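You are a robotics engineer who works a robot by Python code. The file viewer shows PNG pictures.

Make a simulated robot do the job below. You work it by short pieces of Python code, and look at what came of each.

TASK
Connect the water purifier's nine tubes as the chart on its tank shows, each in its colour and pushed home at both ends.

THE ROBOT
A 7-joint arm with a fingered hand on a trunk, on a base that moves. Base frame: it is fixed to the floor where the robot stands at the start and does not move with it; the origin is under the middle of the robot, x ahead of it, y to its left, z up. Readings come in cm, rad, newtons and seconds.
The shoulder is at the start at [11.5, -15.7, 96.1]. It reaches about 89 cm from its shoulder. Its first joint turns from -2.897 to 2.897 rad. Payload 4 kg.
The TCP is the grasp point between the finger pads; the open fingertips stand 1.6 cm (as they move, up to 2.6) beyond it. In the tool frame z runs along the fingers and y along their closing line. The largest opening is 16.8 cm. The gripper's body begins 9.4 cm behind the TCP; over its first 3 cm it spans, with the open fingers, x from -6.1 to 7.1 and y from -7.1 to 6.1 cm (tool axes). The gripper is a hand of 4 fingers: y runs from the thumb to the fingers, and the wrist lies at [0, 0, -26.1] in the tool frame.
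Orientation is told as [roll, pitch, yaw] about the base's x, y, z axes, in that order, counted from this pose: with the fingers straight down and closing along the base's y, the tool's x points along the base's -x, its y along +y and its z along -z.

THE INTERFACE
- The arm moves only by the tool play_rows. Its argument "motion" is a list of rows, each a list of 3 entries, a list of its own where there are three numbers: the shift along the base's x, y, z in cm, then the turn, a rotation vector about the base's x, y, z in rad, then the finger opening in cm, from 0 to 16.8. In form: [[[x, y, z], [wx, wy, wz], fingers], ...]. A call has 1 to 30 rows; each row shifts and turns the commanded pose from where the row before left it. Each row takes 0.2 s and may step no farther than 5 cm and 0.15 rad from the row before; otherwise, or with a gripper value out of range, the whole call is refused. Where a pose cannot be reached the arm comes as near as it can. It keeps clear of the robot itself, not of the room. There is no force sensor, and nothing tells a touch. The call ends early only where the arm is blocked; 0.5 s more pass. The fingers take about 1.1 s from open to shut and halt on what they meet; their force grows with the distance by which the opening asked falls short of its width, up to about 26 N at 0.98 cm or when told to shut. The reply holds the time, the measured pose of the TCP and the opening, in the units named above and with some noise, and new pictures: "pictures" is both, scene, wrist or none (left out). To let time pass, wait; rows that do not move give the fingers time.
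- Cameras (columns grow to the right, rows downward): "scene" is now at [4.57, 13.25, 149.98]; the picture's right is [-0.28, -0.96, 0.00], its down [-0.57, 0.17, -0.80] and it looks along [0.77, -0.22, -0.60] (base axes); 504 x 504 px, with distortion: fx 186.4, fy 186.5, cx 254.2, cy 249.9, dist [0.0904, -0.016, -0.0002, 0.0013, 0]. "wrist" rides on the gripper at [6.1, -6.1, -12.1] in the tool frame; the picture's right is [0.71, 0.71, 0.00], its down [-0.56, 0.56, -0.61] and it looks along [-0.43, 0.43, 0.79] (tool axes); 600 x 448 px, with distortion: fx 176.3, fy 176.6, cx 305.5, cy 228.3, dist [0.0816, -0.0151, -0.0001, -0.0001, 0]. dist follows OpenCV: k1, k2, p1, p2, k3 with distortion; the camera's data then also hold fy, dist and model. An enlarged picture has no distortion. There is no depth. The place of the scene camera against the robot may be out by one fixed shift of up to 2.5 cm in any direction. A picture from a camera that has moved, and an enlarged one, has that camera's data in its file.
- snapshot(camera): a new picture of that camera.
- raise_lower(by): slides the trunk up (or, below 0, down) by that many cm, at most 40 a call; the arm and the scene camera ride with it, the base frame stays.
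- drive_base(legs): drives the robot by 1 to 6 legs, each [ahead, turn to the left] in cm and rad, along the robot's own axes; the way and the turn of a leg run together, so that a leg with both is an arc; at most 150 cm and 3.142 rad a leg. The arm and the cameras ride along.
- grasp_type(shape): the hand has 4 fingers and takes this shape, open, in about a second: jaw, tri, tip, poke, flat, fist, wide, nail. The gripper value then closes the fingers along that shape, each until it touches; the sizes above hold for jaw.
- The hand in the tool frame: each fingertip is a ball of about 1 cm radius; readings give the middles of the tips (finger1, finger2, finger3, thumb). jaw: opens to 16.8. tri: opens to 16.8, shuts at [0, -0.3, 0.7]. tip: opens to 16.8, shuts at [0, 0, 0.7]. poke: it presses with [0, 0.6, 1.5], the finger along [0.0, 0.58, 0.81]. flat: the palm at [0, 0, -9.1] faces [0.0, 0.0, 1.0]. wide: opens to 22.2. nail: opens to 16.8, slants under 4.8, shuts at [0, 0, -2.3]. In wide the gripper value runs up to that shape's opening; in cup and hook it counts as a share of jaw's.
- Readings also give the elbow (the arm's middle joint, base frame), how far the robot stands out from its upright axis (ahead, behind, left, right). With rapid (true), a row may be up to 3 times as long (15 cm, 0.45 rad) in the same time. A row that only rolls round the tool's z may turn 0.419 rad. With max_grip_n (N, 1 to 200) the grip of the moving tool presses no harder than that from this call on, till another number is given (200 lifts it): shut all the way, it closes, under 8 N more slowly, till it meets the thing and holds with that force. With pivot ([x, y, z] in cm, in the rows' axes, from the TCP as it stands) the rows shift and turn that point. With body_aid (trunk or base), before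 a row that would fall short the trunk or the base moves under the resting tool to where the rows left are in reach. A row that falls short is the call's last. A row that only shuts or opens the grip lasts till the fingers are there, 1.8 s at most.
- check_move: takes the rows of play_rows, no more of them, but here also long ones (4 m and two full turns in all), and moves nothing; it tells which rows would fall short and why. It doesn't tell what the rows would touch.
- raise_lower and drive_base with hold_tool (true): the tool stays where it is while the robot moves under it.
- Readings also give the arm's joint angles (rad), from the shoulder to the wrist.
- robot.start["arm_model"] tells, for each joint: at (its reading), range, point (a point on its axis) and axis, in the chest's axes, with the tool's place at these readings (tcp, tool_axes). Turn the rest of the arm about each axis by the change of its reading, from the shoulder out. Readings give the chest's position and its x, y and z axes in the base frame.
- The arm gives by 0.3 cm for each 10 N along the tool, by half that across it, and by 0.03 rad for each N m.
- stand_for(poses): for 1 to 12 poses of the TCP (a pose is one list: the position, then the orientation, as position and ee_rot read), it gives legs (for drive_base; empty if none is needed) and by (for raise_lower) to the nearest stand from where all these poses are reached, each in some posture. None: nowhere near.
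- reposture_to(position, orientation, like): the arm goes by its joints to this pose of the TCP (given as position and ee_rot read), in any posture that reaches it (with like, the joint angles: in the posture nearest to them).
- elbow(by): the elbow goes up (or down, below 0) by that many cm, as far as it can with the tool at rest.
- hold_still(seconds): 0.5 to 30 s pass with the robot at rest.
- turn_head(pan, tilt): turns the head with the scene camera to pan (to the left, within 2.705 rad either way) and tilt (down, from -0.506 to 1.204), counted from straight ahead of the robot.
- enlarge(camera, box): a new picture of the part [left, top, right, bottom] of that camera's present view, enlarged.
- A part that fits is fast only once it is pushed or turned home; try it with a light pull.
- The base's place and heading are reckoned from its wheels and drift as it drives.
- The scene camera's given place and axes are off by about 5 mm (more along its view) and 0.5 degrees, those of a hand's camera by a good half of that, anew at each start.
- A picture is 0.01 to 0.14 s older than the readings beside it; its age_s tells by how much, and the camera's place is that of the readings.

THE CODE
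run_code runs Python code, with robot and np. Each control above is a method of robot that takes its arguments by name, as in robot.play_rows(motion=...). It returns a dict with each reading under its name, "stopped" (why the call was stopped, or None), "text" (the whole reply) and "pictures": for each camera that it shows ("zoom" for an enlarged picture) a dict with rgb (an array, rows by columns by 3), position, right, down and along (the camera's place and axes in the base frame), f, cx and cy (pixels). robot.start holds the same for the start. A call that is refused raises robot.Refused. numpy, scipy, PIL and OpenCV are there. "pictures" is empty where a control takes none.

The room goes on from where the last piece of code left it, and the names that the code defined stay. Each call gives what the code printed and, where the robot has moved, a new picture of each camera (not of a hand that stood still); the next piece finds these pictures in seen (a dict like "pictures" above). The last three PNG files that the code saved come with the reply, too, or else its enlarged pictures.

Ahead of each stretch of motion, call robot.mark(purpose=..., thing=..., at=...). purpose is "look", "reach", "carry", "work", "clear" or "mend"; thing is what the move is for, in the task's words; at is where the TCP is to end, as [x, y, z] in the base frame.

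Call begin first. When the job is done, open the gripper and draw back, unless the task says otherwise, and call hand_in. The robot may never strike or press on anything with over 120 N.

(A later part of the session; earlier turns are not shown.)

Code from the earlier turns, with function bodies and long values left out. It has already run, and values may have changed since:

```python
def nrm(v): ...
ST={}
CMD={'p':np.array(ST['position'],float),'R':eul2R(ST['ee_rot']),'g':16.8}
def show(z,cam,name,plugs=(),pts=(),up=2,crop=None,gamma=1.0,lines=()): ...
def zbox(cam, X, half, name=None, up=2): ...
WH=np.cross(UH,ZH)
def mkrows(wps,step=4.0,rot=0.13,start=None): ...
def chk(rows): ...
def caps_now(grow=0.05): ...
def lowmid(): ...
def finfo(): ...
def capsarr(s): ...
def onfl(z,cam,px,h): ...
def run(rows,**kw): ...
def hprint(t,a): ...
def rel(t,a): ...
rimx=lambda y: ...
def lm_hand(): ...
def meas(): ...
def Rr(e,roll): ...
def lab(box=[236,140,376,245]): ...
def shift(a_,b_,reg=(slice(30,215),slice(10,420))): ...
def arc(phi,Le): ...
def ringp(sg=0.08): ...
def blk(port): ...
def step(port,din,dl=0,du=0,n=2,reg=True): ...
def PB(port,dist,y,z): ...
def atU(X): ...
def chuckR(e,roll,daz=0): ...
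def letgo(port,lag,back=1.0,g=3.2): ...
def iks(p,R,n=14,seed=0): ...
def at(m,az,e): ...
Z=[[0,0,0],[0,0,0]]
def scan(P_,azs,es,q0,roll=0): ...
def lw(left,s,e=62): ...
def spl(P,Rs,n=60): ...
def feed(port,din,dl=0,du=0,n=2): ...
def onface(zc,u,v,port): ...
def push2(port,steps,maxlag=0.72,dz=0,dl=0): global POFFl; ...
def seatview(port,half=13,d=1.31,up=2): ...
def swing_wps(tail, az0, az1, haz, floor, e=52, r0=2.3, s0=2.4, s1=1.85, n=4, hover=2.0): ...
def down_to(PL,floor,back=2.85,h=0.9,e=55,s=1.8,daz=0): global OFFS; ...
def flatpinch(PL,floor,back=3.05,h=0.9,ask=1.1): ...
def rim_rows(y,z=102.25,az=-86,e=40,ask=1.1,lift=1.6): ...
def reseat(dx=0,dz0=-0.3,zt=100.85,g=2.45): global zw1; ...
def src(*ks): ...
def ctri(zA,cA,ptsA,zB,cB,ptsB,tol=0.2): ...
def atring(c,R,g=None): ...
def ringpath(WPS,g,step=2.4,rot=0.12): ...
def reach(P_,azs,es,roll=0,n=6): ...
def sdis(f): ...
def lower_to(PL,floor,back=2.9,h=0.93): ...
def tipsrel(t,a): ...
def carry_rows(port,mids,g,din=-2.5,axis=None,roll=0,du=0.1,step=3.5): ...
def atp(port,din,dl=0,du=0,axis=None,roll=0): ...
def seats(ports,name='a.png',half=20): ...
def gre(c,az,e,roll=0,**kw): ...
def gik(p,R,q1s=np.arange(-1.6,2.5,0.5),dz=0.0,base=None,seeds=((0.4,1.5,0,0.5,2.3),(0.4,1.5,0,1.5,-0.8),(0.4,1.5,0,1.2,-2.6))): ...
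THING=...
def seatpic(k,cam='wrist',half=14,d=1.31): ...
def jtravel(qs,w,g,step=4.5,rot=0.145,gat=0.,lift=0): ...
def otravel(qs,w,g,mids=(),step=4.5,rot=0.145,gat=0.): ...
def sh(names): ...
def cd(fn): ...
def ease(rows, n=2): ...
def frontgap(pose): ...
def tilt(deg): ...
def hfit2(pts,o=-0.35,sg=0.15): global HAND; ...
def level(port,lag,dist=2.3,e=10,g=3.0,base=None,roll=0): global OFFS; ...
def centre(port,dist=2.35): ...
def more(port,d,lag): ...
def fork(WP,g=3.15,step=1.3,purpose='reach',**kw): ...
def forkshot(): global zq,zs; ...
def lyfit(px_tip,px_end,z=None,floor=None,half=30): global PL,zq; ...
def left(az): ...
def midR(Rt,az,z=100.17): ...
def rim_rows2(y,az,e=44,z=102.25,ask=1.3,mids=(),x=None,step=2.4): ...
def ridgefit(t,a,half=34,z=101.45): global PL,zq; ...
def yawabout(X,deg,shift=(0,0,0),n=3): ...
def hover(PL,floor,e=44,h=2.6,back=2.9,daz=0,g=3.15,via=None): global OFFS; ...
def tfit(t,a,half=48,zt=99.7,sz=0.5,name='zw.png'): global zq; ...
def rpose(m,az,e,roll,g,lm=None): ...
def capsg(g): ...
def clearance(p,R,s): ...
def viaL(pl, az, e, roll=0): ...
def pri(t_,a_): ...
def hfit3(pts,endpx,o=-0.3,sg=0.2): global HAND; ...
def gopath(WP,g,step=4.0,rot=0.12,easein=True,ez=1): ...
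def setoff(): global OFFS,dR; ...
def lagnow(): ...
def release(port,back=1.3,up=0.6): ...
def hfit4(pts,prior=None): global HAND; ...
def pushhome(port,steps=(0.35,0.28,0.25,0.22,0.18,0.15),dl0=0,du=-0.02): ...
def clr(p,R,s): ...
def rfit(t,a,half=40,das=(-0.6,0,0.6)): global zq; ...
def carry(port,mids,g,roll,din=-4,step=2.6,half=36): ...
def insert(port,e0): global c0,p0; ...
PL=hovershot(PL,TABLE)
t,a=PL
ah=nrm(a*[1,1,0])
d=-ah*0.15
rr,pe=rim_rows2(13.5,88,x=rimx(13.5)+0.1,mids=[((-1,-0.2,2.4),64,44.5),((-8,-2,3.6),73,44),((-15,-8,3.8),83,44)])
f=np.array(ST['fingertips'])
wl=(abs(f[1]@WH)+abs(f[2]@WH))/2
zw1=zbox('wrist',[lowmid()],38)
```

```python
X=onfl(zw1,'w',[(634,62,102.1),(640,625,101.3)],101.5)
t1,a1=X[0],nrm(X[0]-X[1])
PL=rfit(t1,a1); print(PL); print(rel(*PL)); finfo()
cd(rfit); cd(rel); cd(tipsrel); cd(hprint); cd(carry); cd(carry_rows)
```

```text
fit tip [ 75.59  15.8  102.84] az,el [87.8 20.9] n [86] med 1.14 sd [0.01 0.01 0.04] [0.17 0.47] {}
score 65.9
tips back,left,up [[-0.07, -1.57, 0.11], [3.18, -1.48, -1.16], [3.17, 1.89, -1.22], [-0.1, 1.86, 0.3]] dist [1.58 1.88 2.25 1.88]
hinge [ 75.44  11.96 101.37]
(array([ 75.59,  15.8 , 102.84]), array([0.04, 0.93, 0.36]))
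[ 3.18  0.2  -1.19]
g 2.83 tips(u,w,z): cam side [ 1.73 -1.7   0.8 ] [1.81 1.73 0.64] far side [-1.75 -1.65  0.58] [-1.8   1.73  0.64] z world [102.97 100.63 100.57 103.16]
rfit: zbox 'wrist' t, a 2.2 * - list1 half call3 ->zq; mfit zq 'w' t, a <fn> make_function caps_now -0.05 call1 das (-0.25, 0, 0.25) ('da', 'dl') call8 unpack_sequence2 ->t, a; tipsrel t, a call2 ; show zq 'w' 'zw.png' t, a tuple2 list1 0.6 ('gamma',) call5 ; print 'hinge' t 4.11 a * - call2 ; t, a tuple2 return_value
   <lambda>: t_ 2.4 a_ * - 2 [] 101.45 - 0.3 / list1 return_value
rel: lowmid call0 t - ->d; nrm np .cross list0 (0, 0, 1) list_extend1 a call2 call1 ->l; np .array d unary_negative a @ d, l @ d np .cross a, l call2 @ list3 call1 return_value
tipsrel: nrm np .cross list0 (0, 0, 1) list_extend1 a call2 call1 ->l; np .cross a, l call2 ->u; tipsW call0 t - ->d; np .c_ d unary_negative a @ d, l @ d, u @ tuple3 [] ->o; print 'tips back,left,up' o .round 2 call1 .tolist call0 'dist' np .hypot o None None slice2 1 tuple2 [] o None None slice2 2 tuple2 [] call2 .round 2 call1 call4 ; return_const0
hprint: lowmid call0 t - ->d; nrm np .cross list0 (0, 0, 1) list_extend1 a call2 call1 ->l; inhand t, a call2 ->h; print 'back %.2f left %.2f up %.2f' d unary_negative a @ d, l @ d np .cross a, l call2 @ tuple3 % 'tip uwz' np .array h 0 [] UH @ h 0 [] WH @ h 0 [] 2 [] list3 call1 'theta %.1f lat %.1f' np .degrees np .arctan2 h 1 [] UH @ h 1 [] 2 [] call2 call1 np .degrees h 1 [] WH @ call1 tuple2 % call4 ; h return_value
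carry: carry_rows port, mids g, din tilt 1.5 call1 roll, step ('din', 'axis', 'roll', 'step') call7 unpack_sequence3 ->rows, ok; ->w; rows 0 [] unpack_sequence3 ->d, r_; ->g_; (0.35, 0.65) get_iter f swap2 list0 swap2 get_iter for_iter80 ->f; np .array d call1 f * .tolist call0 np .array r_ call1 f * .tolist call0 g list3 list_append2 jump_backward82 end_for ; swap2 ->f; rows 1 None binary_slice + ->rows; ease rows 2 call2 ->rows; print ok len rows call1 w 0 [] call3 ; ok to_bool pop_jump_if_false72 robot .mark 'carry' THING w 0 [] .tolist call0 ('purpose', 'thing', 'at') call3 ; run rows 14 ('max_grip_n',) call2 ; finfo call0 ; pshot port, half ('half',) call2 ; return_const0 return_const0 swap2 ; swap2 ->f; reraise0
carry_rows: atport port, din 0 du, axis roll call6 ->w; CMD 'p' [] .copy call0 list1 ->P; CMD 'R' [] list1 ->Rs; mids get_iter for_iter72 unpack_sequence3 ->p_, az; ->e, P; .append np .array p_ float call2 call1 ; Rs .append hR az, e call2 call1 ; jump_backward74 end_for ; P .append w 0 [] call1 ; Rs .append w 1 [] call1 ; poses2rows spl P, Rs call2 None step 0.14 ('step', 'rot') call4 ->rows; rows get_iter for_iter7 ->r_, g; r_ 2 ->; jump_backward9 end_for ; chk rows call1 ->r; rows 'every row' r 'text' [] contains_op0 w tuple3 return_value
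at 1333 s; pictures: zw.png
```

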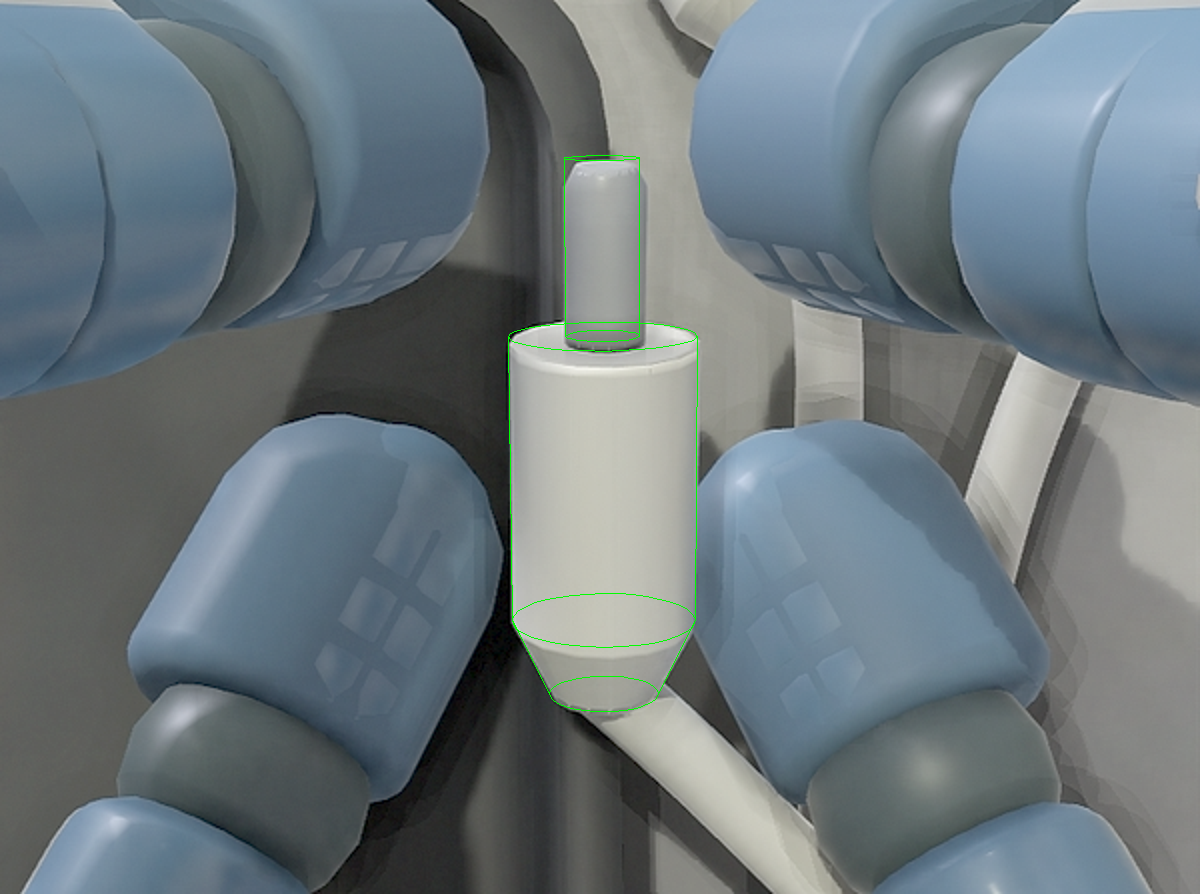

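```python
cd(caps_now); cd(capsarr)
C=caps_now(0.0)
for c in C: print([np.round(x,2) for x in c])
zq=zbox('wrist',[PL[0]-PL[1]*5+np.array([1.5,0,0])],45); show(zq,'w','zw.png',gamma=0.7)
zs=zbox('scene',[np.array([84,9,102.])],38); show(zs,'s','zs.png',gamma=0.7)
```

```text
caps_now: meas call0 unpack_sequence2 ->p, R; handcaps ST 'fingertips' [] p, R grow call4 return_value
capsarr: handcaps tips_for s call1 call1 ->c; np .array c get_iter x swap2 list0 swap2 get_iter for_iter7 ->x, x; 0 [] list_append2 jump_backward9 end_for ; swap2 ->x; call1 np .array c get_iter x swap2 list0 swap2 get_iter for_iter13 ->x, x; 1 [] x 0 [] - list_append2 jump_backward15 end_for ; swap2 ->x; call1 np .array c get_iter x swap2 list0 swap2 get_iter for_iter7 ->x, x; 2 [] list_append2 jump_backward9 end_for ; swap2 ->x; call1 tuple3 return_value swap2 ; swap2 ->x; reraise0 swap2 ; swap2 ->x; reraise0 swap2 ; swap2 ->x; reraise0
[array([ 77.16,  15.76, 102.97]), array([ 77.75,  15.21, 104.31]), np.float64(1.08)]
[array([ 77.75,  15.21, 104.31]), array([ 79.5 ,  13.55, 108.34]), np.float64(0.92)]
[array([ 79.5 ,  13.55, 108.34]), array([ 79.51,  13.55, 108.34]), np.float64(1.4)]
[array([ 79.5 ,  13.55, 108.34]), array([ 78.38,   8.96, 111.52]), np.float64(1.2)]
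[array([ 76.97,  13.18, 100.63]), array([ 77.53,  11.84, 101.07]), np.float64(1.08)]
[array([ 77.53,  11.84, 101.07]), array([ 79.19,   7.79, 102.4 ]), np.float64(0.92)]
[array([ 79.19,   7.79, 102.4 ]), array([ 79.19,   7.79, 102.4 ]), np.float64(1.4)]
[array([ 79.19,   7.79, 102.4 ]), array([ 78.15,   4.53, 106.96]), np.float64(1.2)]
[array([ 73.6 ,  13.34, 100.57]), array([ 72.95,  12.05, 101.03]), np.float64(1.08)]
[array([ 72.95,  12.05, 101.03]), array([ 70.99,   8.16, 102.44]), np.float64(0.92)]
[array([ 70.99,   8.16, 102.44]), array([ 70.99,   8.16, 102.44]), np.float64(1.4)]
[array([ 70.99,   8.16, 102.44]), array([ 71.8 ,   4.82, 106.99]), np.float64(1.2)]
[array([ 73.73,  15.85, 103.16]), array([ 73.12,  15.37, 104.47]), np.float64(1.08)]
[array([ 73.12,  15.37, 104.47]), array([ 71.28,  13.94, 108.41]), np.float64(0.92)]
[array([ 71.28,  13.94, 108.41]), array([ 71.28,  13.94, 108.4 ]), np.float64(1.4)]
[array([ 71.28,  13.94, 108.41]), array([ 72.02,   9.24, 111.56]), np.float64(1.2)]
at 1333 s; pictures: zw.png, zs.png
```

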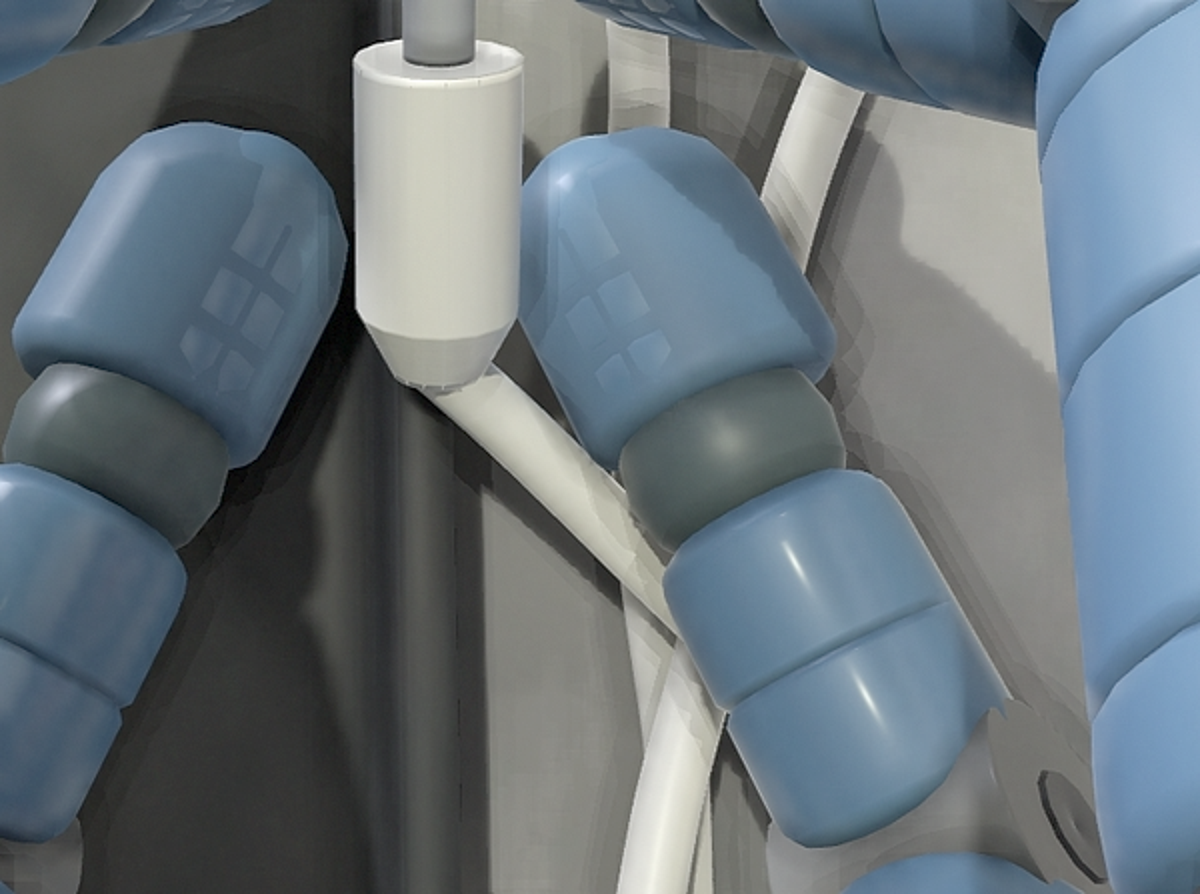

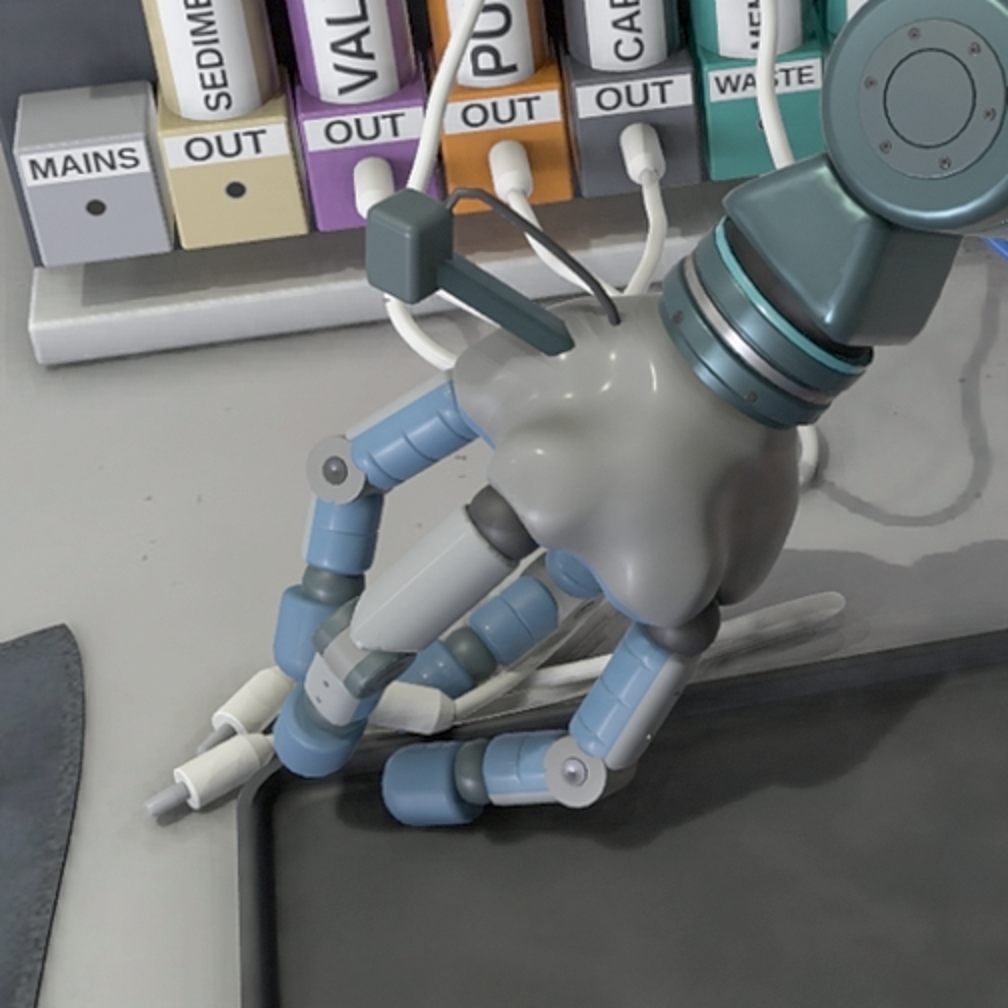

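```python
OFFS=np.array([-0.6,0.3,0.52])
w=rpose((75.38,12.72,100.92),88,38.5,-9,2.95,lm_hand())
rows=mkrows([(w[0],w[1],2.95)],rot=0.06); print(len(rows),w[0]-CMD['p'],chk(rows)['text'][:40])
run(rows,max_grip_n=2); finfo(); print(lowmid())
PL=rfit(*PL); print(rel(*PL))
```

```text
4 rows: every row is in reach
4 [-0.17 -0.7   0.43] every row is in reach
fingertips at the 
t 1333.7 stop None cmd [ 75.76  13.05 102.15] read-cmd [-0.6   0.23  0.64] g 2.87 q [-0.11  0.56  0.51  1.79 -1.25  0.65  1.23]
   err [-0.52  0.41  0.49] [-0.01  0.01 -0.01]
g 2.87 tips(u,w,z): cam side [ 1.73 -1.7   0.8 ] [1.81 1.73 0.64] far side [-1.71 -1.75  0.72] [-1.8   1.73  0.64] z world [103.72 101.13 100.61 103.38]
[ 75.47  12.88 100.87]
fit tip [ 75.13  15.82 101.56] az,el [94.4 -0. ] n [77] med 0.44 sd [0.01 0.01 0.03] [0.14 0.42] {}
score 66.3
tips back,left,up [[0.85, -1.68, 2.16], [3.11, -1.84, -0.43], [2.81, 1.59, -0.95], [0.51, 1.72, 1.82]] dist [2.73 1.89 1.86 2.51]
hinge [ 75.44  11.72 101.56]
[ 2.96 -0.12 -0.69]
at 1334 s; pictures: scene, wrist, zw.png
```

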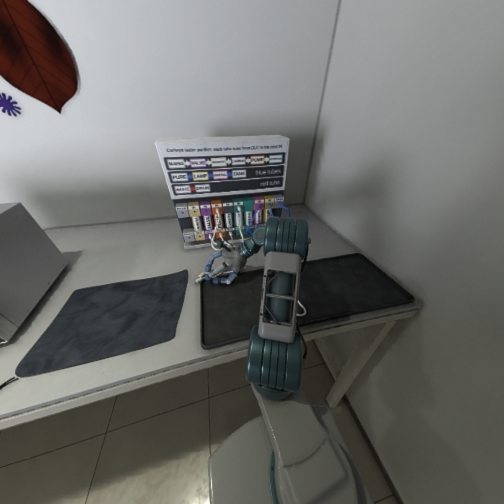

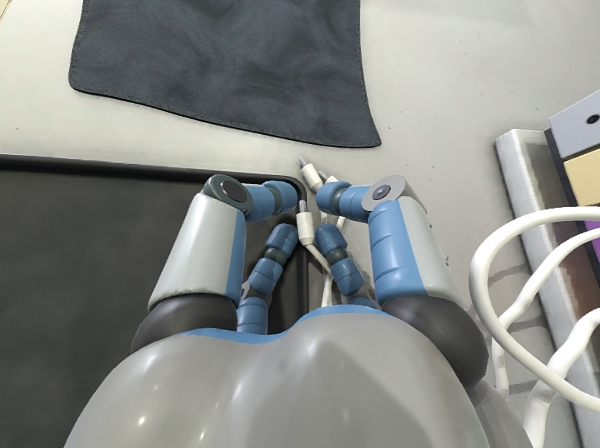

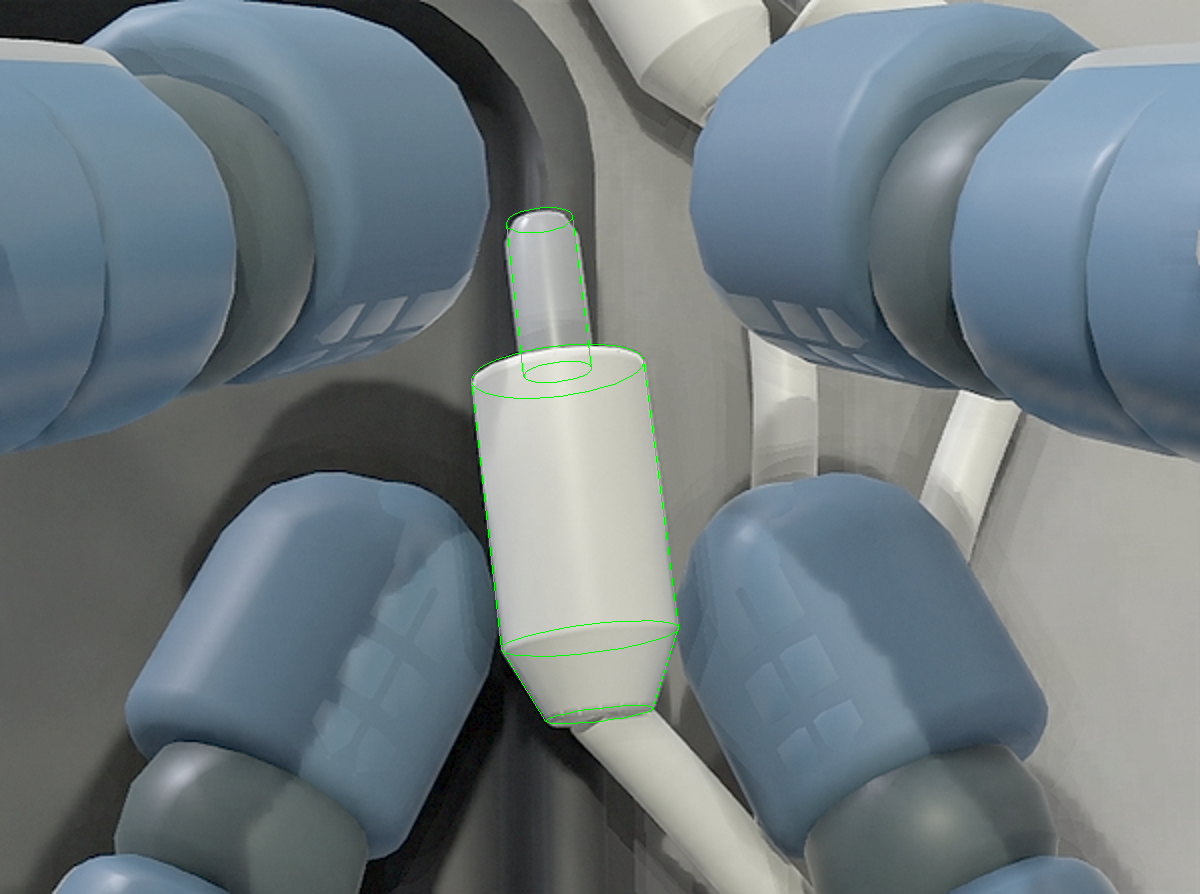

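```python
run([[[0.01,-0.38,0.0],[0,0,0],2.95]]*2,max_grip_n=2); finfo(); print(lowmid())
PL=rfit(*PL); print(rel(*PL))
```

```text
t 1334.7 stop None cmd [ 75.78  12.29 102.15] read-cmd [-0.76  0.11  0.41] g 2.87 q [-0.1   0.57  0.51  1.79 -1.26  0.67  1.23]
   err [-0.72  0.18  0.38] [-0.01  0.01 -0.01]
g 2.87 tips(u,w,z): cam side [ 1.73 -1.7   0.8 ] [1.81 1.73 0.64] far side [-1.71 -1.75  0.72] [-1.8   1.73  0.64] z world [103.61 101.02 100.5  103.28]
[ 75.33  11.89 100.75]
fit tip [ 74.56  14.83 102.03] az,el [97.6  5.2] n [59] med 0.97 sd [0.01 0.02 0.05] [0.32 1.31] {}
score 47.7
tips back,left,up [[0.83, -2.06, 1.67], [3.32, -2.09, -0.71], [2.88, 1.32, -1.27], [0.33, 1.32, 1.29]] dist [2.65 2.2  1.83 1.84]
hinge [ 75.1   10.77 101.65]
[ 3.1  -0.38 -0.99]
at 1336 s; pictures: scene, wrist, zw.png
```

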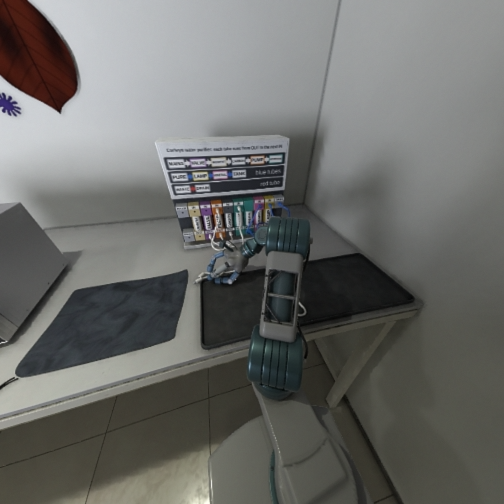

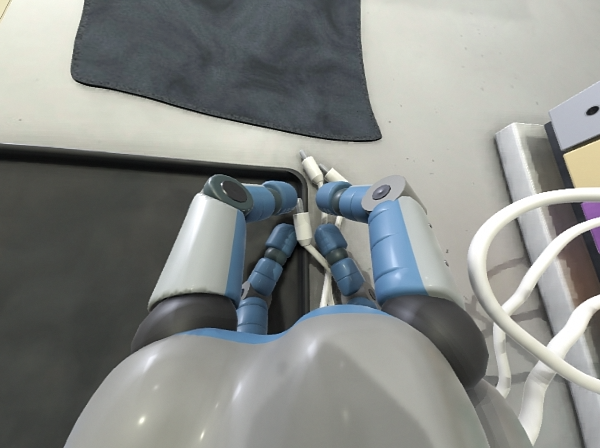

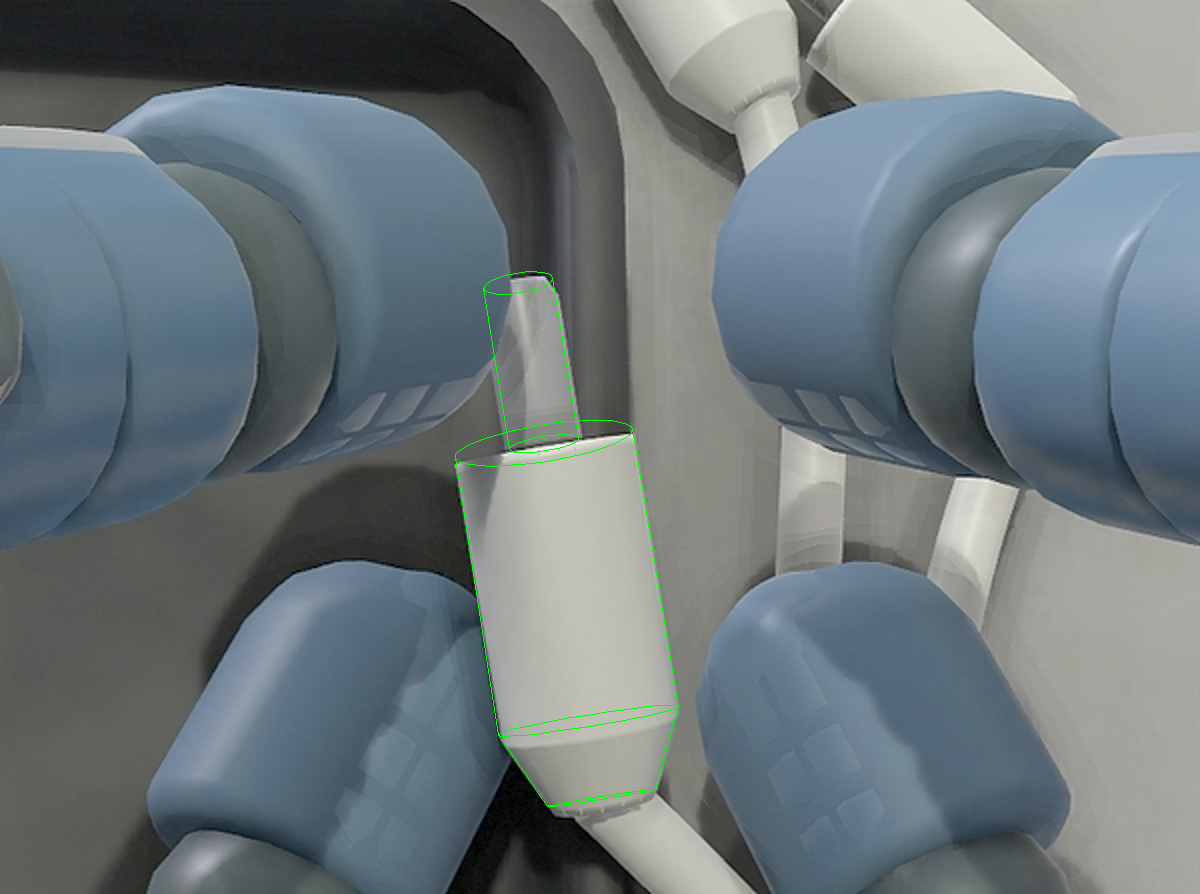

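```python
lm_=lowmid()
OFFS=meas()[0]-CMD['p']; OFFS=0.5*OFFS+0.5*np.array([-0.6,0.3,0.52])
w1=rpose((75.3,lm_[1],101.02),89,39,-12,2.95,lm_hand())
w2=rpose((75.33,lm_[1]-0.68,101.02),89,39,-12,2.95,lm_hand())
rows=mkrows([(w1[0],w1[1],2.95),(w2[0],w2[1],2.95)],step=0.4,rot=0.06); print(len(rows),w2[0]-CMD['p'],chk(rows)['text'][:40])
run(rows,max_grip_n=2); finfo(); print(lowmid())
PL=rfit(*PL); print(rel(*PL))
```

```text
3 rows: every row is in reach
3 [-0.18 -0.73  0.17] every row is in reach
fingertips at the 
t 1336.5 stop None cmd [ 75.6   11.56 102.32] read-cmd [-0.64  0.17  0.43] g 2.87 q [-0.09  0.58  0.5   1.81 -1.26  0.66  1.16]
   err [-0.65  0.21  0.47] [-0.    0.01 -0.01]
g 2.87 tips(u,w,z): cam side [ 1.73 -1.7   0.8 ] [1.81 1.73 0.64] far side [-1.71 -1.75  0.72] [-1.8   1.73  0.64] z world [103.95 101.39 100.69 103.43]
[ 75.3   11.18 101.04]
fit tip [ 74.95  14.58 101.54] az,el [91.9 -0.9] n [78] med 0.42 sd [0.01 0.01 0.03] [0.16 0.44] {}
score 67.3
tips back,left,up [[1.22, -1.51, 2.39], [3.44, -1.94, -0.2], [3.35, 1.47, -0.9], [1.09, 1.89, 1.88]] dist [2.83 1.95 1.73 2.66]
hinge [ 75.09  10.47 101.6 ]
[ 3.4  -0.23 -0.55]
at 1337 s; pictures: scene, wrist, zw.png
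```

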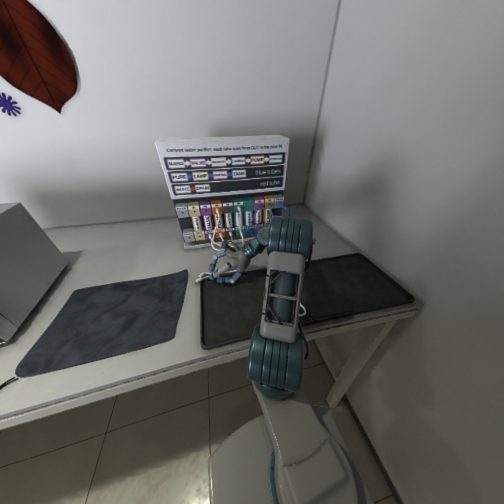

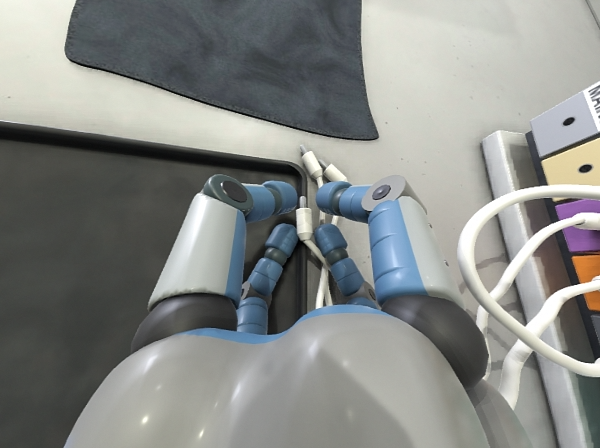

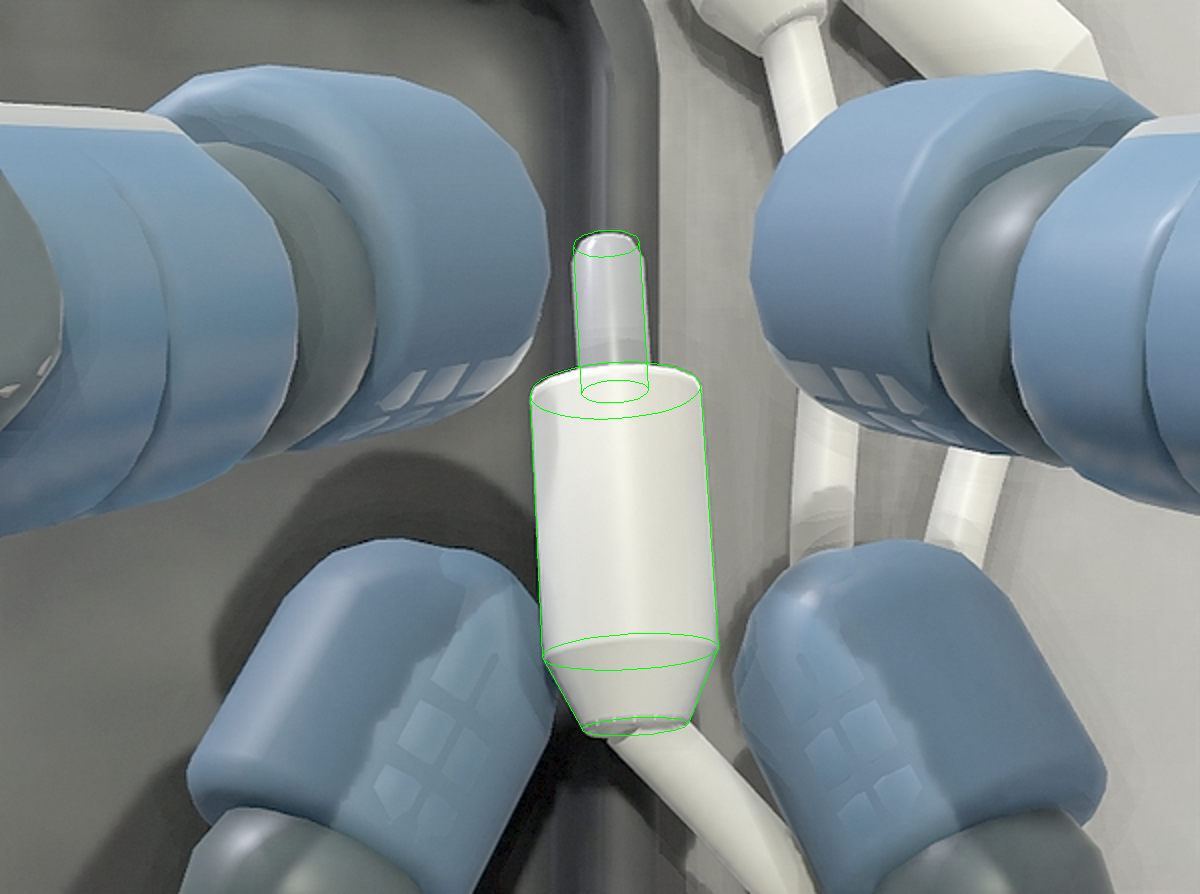

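```python
run([[[-0.02,-0.36,-0.05],[0,0,0],2.95]],max_grip_n=2); finfo(); print(lowmid())
PL=rfit(*PL); print(rel(*PL))
```

```text
t 1337.2 stop None cmd [ 75.58  11.2  102.27] read-cmd [-0.51  0.19  0.5 ] g 2.87 q [-0.08  0.58  0.5   1.8  -1.26  0.67  1.16]
   err [-0.67  0.24  0.5 ] [-0.    0.01 -0.01]
g 2.87 tips(u,w,z): cam side [ 1.73 -1.7   0.8 ] [1.81 1.73 0.64] far side [-1.71 -1.75  0.72] [-1.8   1.73  0.64] z world [103.93 101.37 100.67 103.41]
[ 75.23  10.86 101.02]
fit tip [ 75.29  14.24 101.54] az,el [85.3 -0.8] n [78] med 0.43 sd [0.01 0.01 0.03] [0.16 0.44] {}
score 66.0
tips back,left,up [[1.05, -1.24, 2.37], [3.21, -1.93, -0.22], [3.51, 1.46, -0.92], [1.31, 2.14, 1.85]] dist [2.68 1.94 1.73 2.83]
hinge [ 74.96  10.14 101.6 ]
[ 3.36 -0.23 -0.57]
at 1337 s; pictures: scene, wrist, zw.png
```

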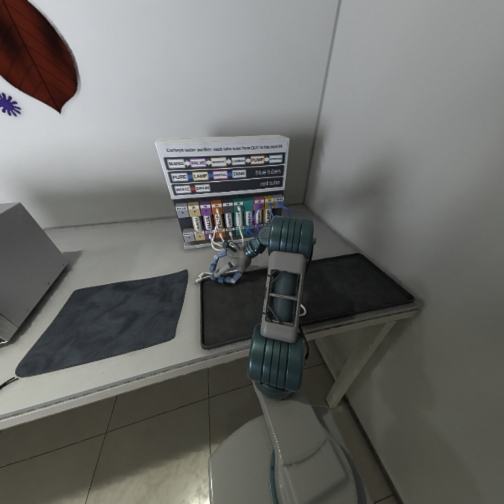

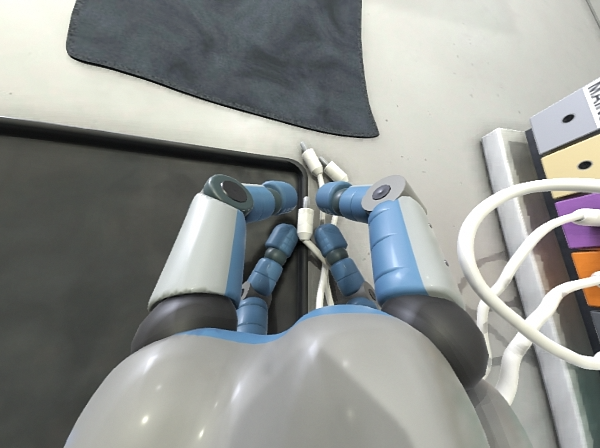

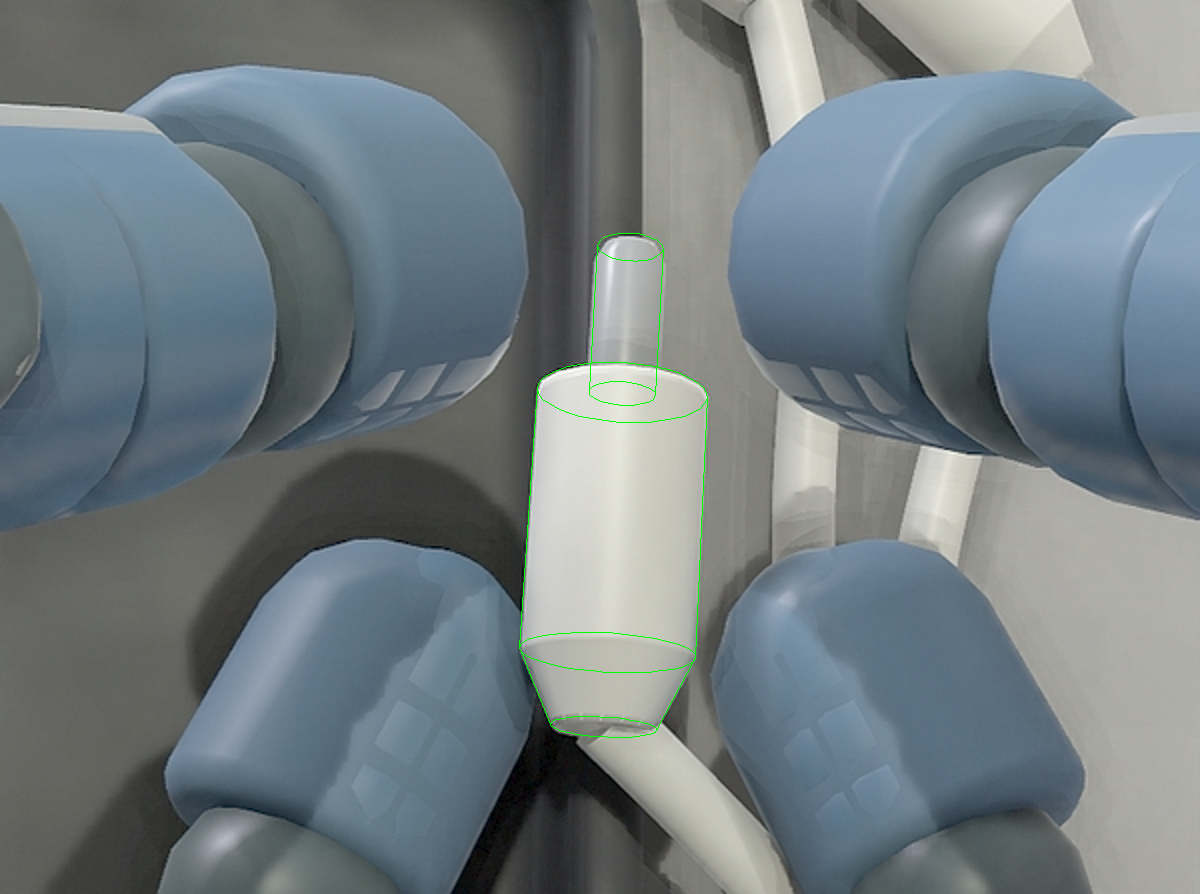

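```python
lm_=lowmid()
for az in (92,96,100,104,108):
    w=rpose(lm_,az,39,-12,2.95,lm_hand())
    rows=mkrows([(w[0],w[1],2.95)],rot=0.06)
    o=gik(w[0],w[1]); print(az,robot.check_move(motion=rows)['text'][:110].replace('\n',' '), (o[0][0].round(2),o[0][1].round(2)) if o else None)
zq=zbox('wrist',[PL[0]-PL[1]*5.5+np.array([1.0,0,0])],45); show(zq,'w','zw.png',gamma=0.7)
```

```text
Traceback (most recent call last):
  File "code732", line 5, in <module>
    o=gik(w[0],w[1]); print(az,robot.check_move(motion=rows)['text'][:110].replace('\n',' '), (o[0][0].round(2),o[0][1].round(2)) if o else None)
                                                                                               ^^^^^^^^^^^^^
AttributeError: 'float' object has no attribute 'round'
at 1337 s; pictures: scene, wrist
```

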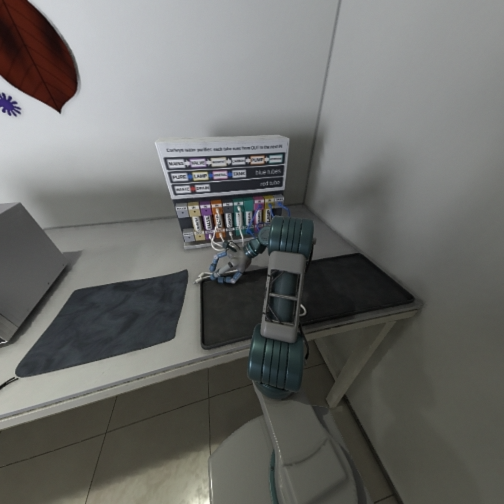

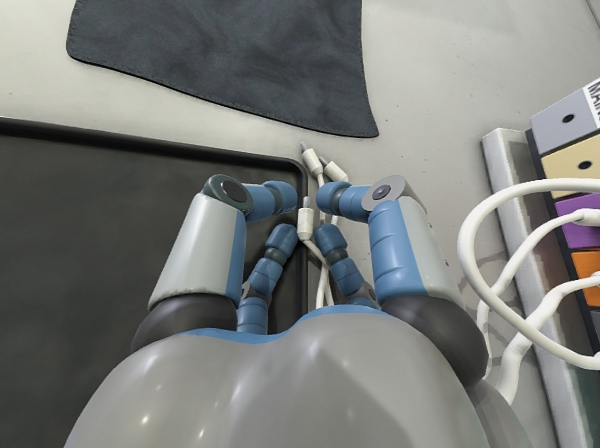

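```python
for az in (92,96,100,104,108):
    w=rpose(lm_,az,39,-12,2.95,lm_hand())
    rows=mkrows([(w[0],w[1],2.95)],rot=0.06)
    o=gik(w[0],w[1]); print(az,robot.check_move(motion=rows)['text'][:110].replace('\n',' '), (round(o[0][0],2),o[0][1].round(2)) if o else None)
zq=zbox('wrist',[PL[0]-PL[1]*5.5+np.array([1.0,0,0])],45); show(zq,'w','zw.png',gamma=0.7)
```

```text
92 every row is in reach fingertips at the last pose, as now bent (base frame): [[76.3, 13.0, 104.0], [76.9, 10.9 (0.34, array([ 0.9 , -0.81,  0.7 ,  1.45, -1.13,  0.51,  1.42]))
96 every row is in reach fingertips at the last pose, as now bent (base frame): [[76.2, 13.1, 104.0], [76.9, 11.0 (0.25, array([ 0.9 , -0.81,  0.77,  1.31, -1.22,  0.57,  1.46]))
100 every row is in reach fingertips at the last pose, as now bent (base frame): [[76.0, 13.2, 104.0], [76.9, 11.1 (0.15, array([ 0.4 , -0.13,  0.67,  1.54, -1.32,  0.67,  1.27]))
104 every row is in reach fingertips at the last pose, as now bent (base frame): [[75.8, 13.2, 104.0], [76.9, 11.2 (0.06, array([ 0.4 , -0.13,  0.75,  1.4 , -1.41,  0.72,  1.33]))
108 every row is in reach fingertips at the last pose, as now bent (base frame): [[75.7, 13.2, 104.0], [76.8, 11.3 None
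at 1337 s; pictures: scene, wrist, zw.png
```

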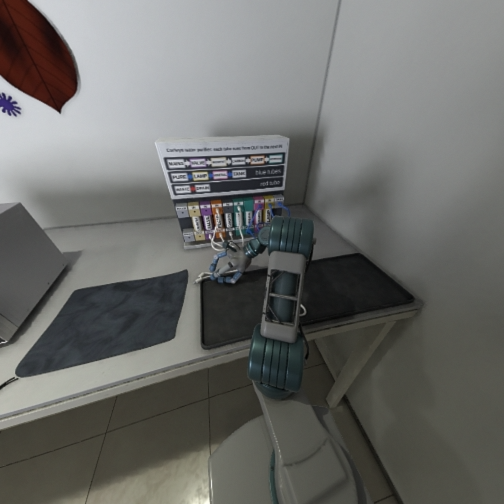

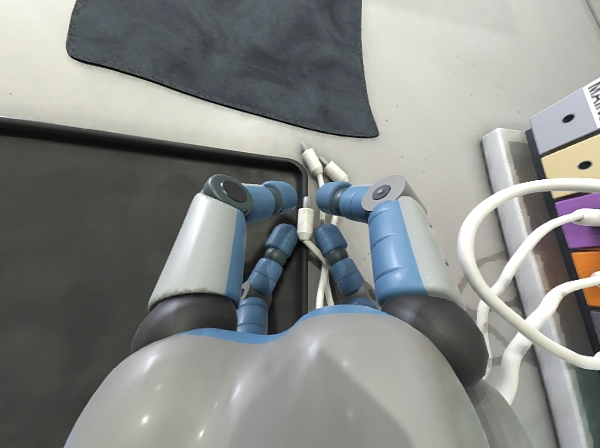

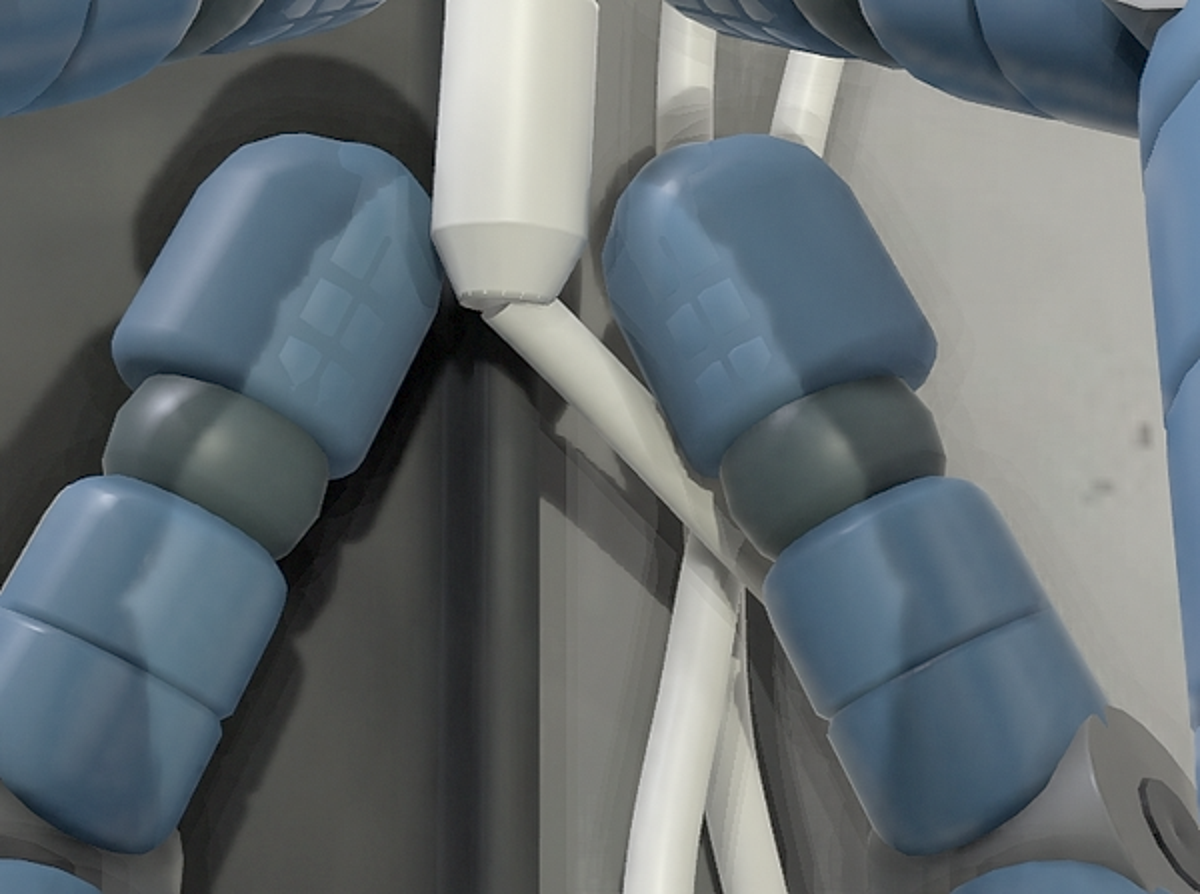

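```python
lm_=lowmid()
w1=rpose((75.33,lm_[1]-0.05,101.02),97,39.5,-12,2.95,lm_hand())
w2=rpose((75.36,lm_[1]-0.45,100.98),100,39.5,-12,2.95,lm_hand())
rows=mkrows([(w1[0],w1[1],2.95),(w2[0],w2[1],2.95)],step=0.4,rot=0.06); print(len(rows),w2[0]-CMD['p'],chk(rows)['text'][:40])
run(rows,max_grip_n=2); finfo(); print(lowmid())
PL=rfit(*PL); print(rel(*PL))
```

```text
5 rows: every row is in reach
5 [-0.06 -0.52  0.01] every row is in reach
fingertips at the 
t 1339.0 stop None cmd [ 75.53  10.68 102.27] read-cmd [-0.64  0.17  0.42] g 2.87 q [ 0.06  0.36  0.64  1.56 -1.41  0.77  1.25]
   err [-0.71  0.14  0.34] [-0.01  0.01 -0.  ]
g 2.87 tips(u,w,z): cam side [ 1.73 -1.7   0.8 ] [1.81 1.73 0.64] far side [-1.71 -1.75  0.72] [-1.8   1.73  0.64] z world [103.75 101.21 100.51 103.23]
[ 75.28  10.28 100.86]
fit tip [ 75.27  14.37 101.49] az,el [84.6 -0.6] n [58] med 0.45 sd [0.01 0.02 0.03] [0.14 0.48] {}
score 54.2
tips back,left,up [[1.54, -0.88, 2.24], [3.56, -2.03, -0.31], [4.57, 1.23, -1.02], [2.51, 2.37, 1.71]] dist [2.41 2.05 1.6  2.92]
hinge [ 74.88  10.28 101.53]
[ 4.06 -0.4  -0.67]
at 1339 s; pictures: scene, wrist, zw.png
```

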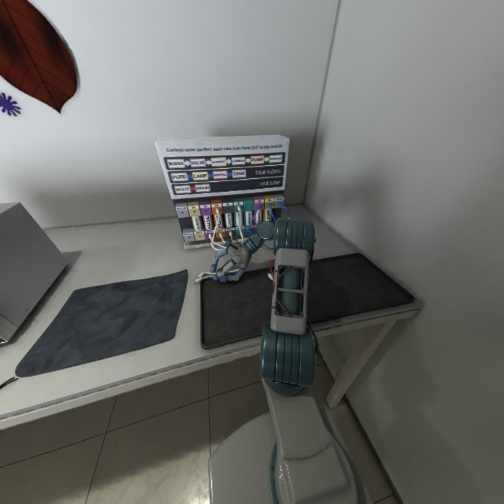

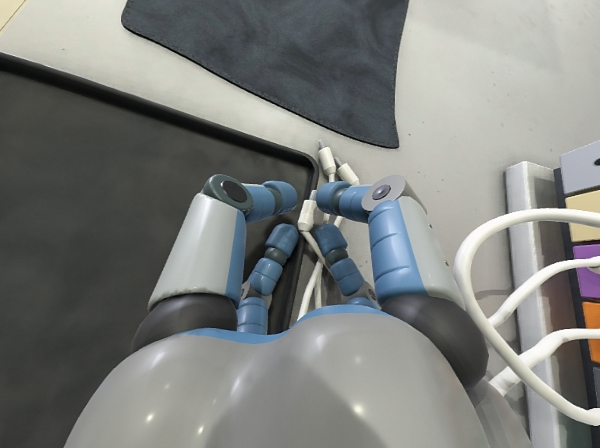

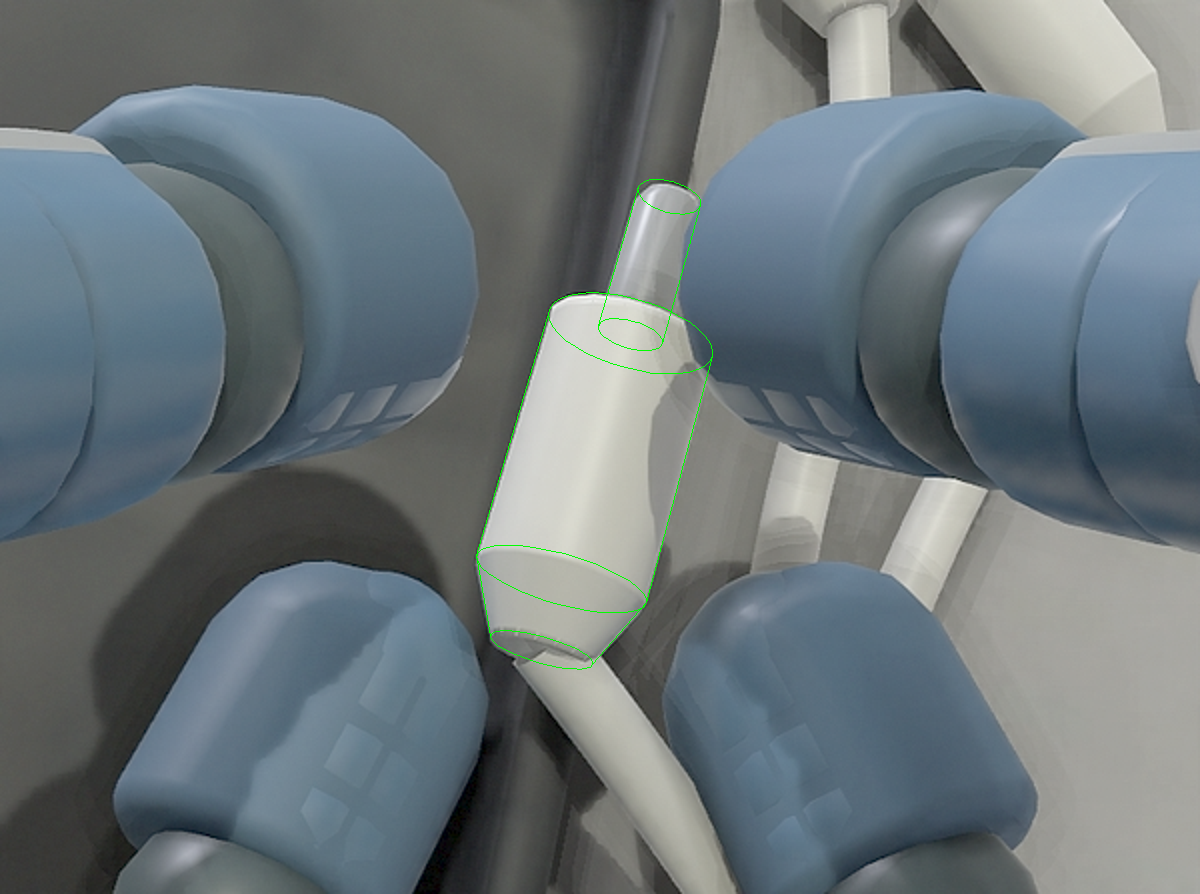

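```python
lm_=lowmid(); OFFS=meas()[0]-CMD['p']
w2=rpose((75.2,lm_[1]+0.36,100.93),95.5,39.5,-11,2.95,lm_hand())
rows=mkrows([(w2[0],w2[1],2.95)],step=0.4,rot=0.06); print(len(rows),w2[0]-CMD['p'])
run(rows,max_grip_n=2); finfo(); print(lowmid())
PL=rfit(*PL); print(rel(*PL))
```

```text
2 [-0.02  0.38  0.07]
t 1340.0 stop None cmd [ 75.5   11.06 102.34] read-cmd [-0.65  0.21  0.58] g 2.87 q [ 0.08  0.33  0.56  1.69 -1.31  0.71  1.22]
   err [-0.69  0.13  0.61] [-0.01  0.01 -0.01]
g 2.87 tips(u,w,z): cam side [ 1.73 -1.7   0.8 ] [1.81 1.73 0.64] far side [-1.71 -1.75  0.72] [-1.8   1.73  0.64] z world [104.07 101.53 100.88 103.61]
[ 75.21  10.63 101.21]
fit tip [ 75.25  14.73 101.62] az,el [81.8 -0.6] n [76] med 0.47 sd [0.01 0.01 0.03] [0.15 0.46] {}
score 66.1
tips back,left,up [[1.55, -1.16, 2.43], [3.61, -2.19, -0.13], [4.51, 1.11, -0.78], [2.4, 2.13, 1.96]] dist [2.7  2.19 1.36 2.9 ]
hinge [ 74.67  10.66 101.66]
[ 4.06 -0.54 -0.46]
at 1340 s; pictures: scene, wrist, zw.png
```

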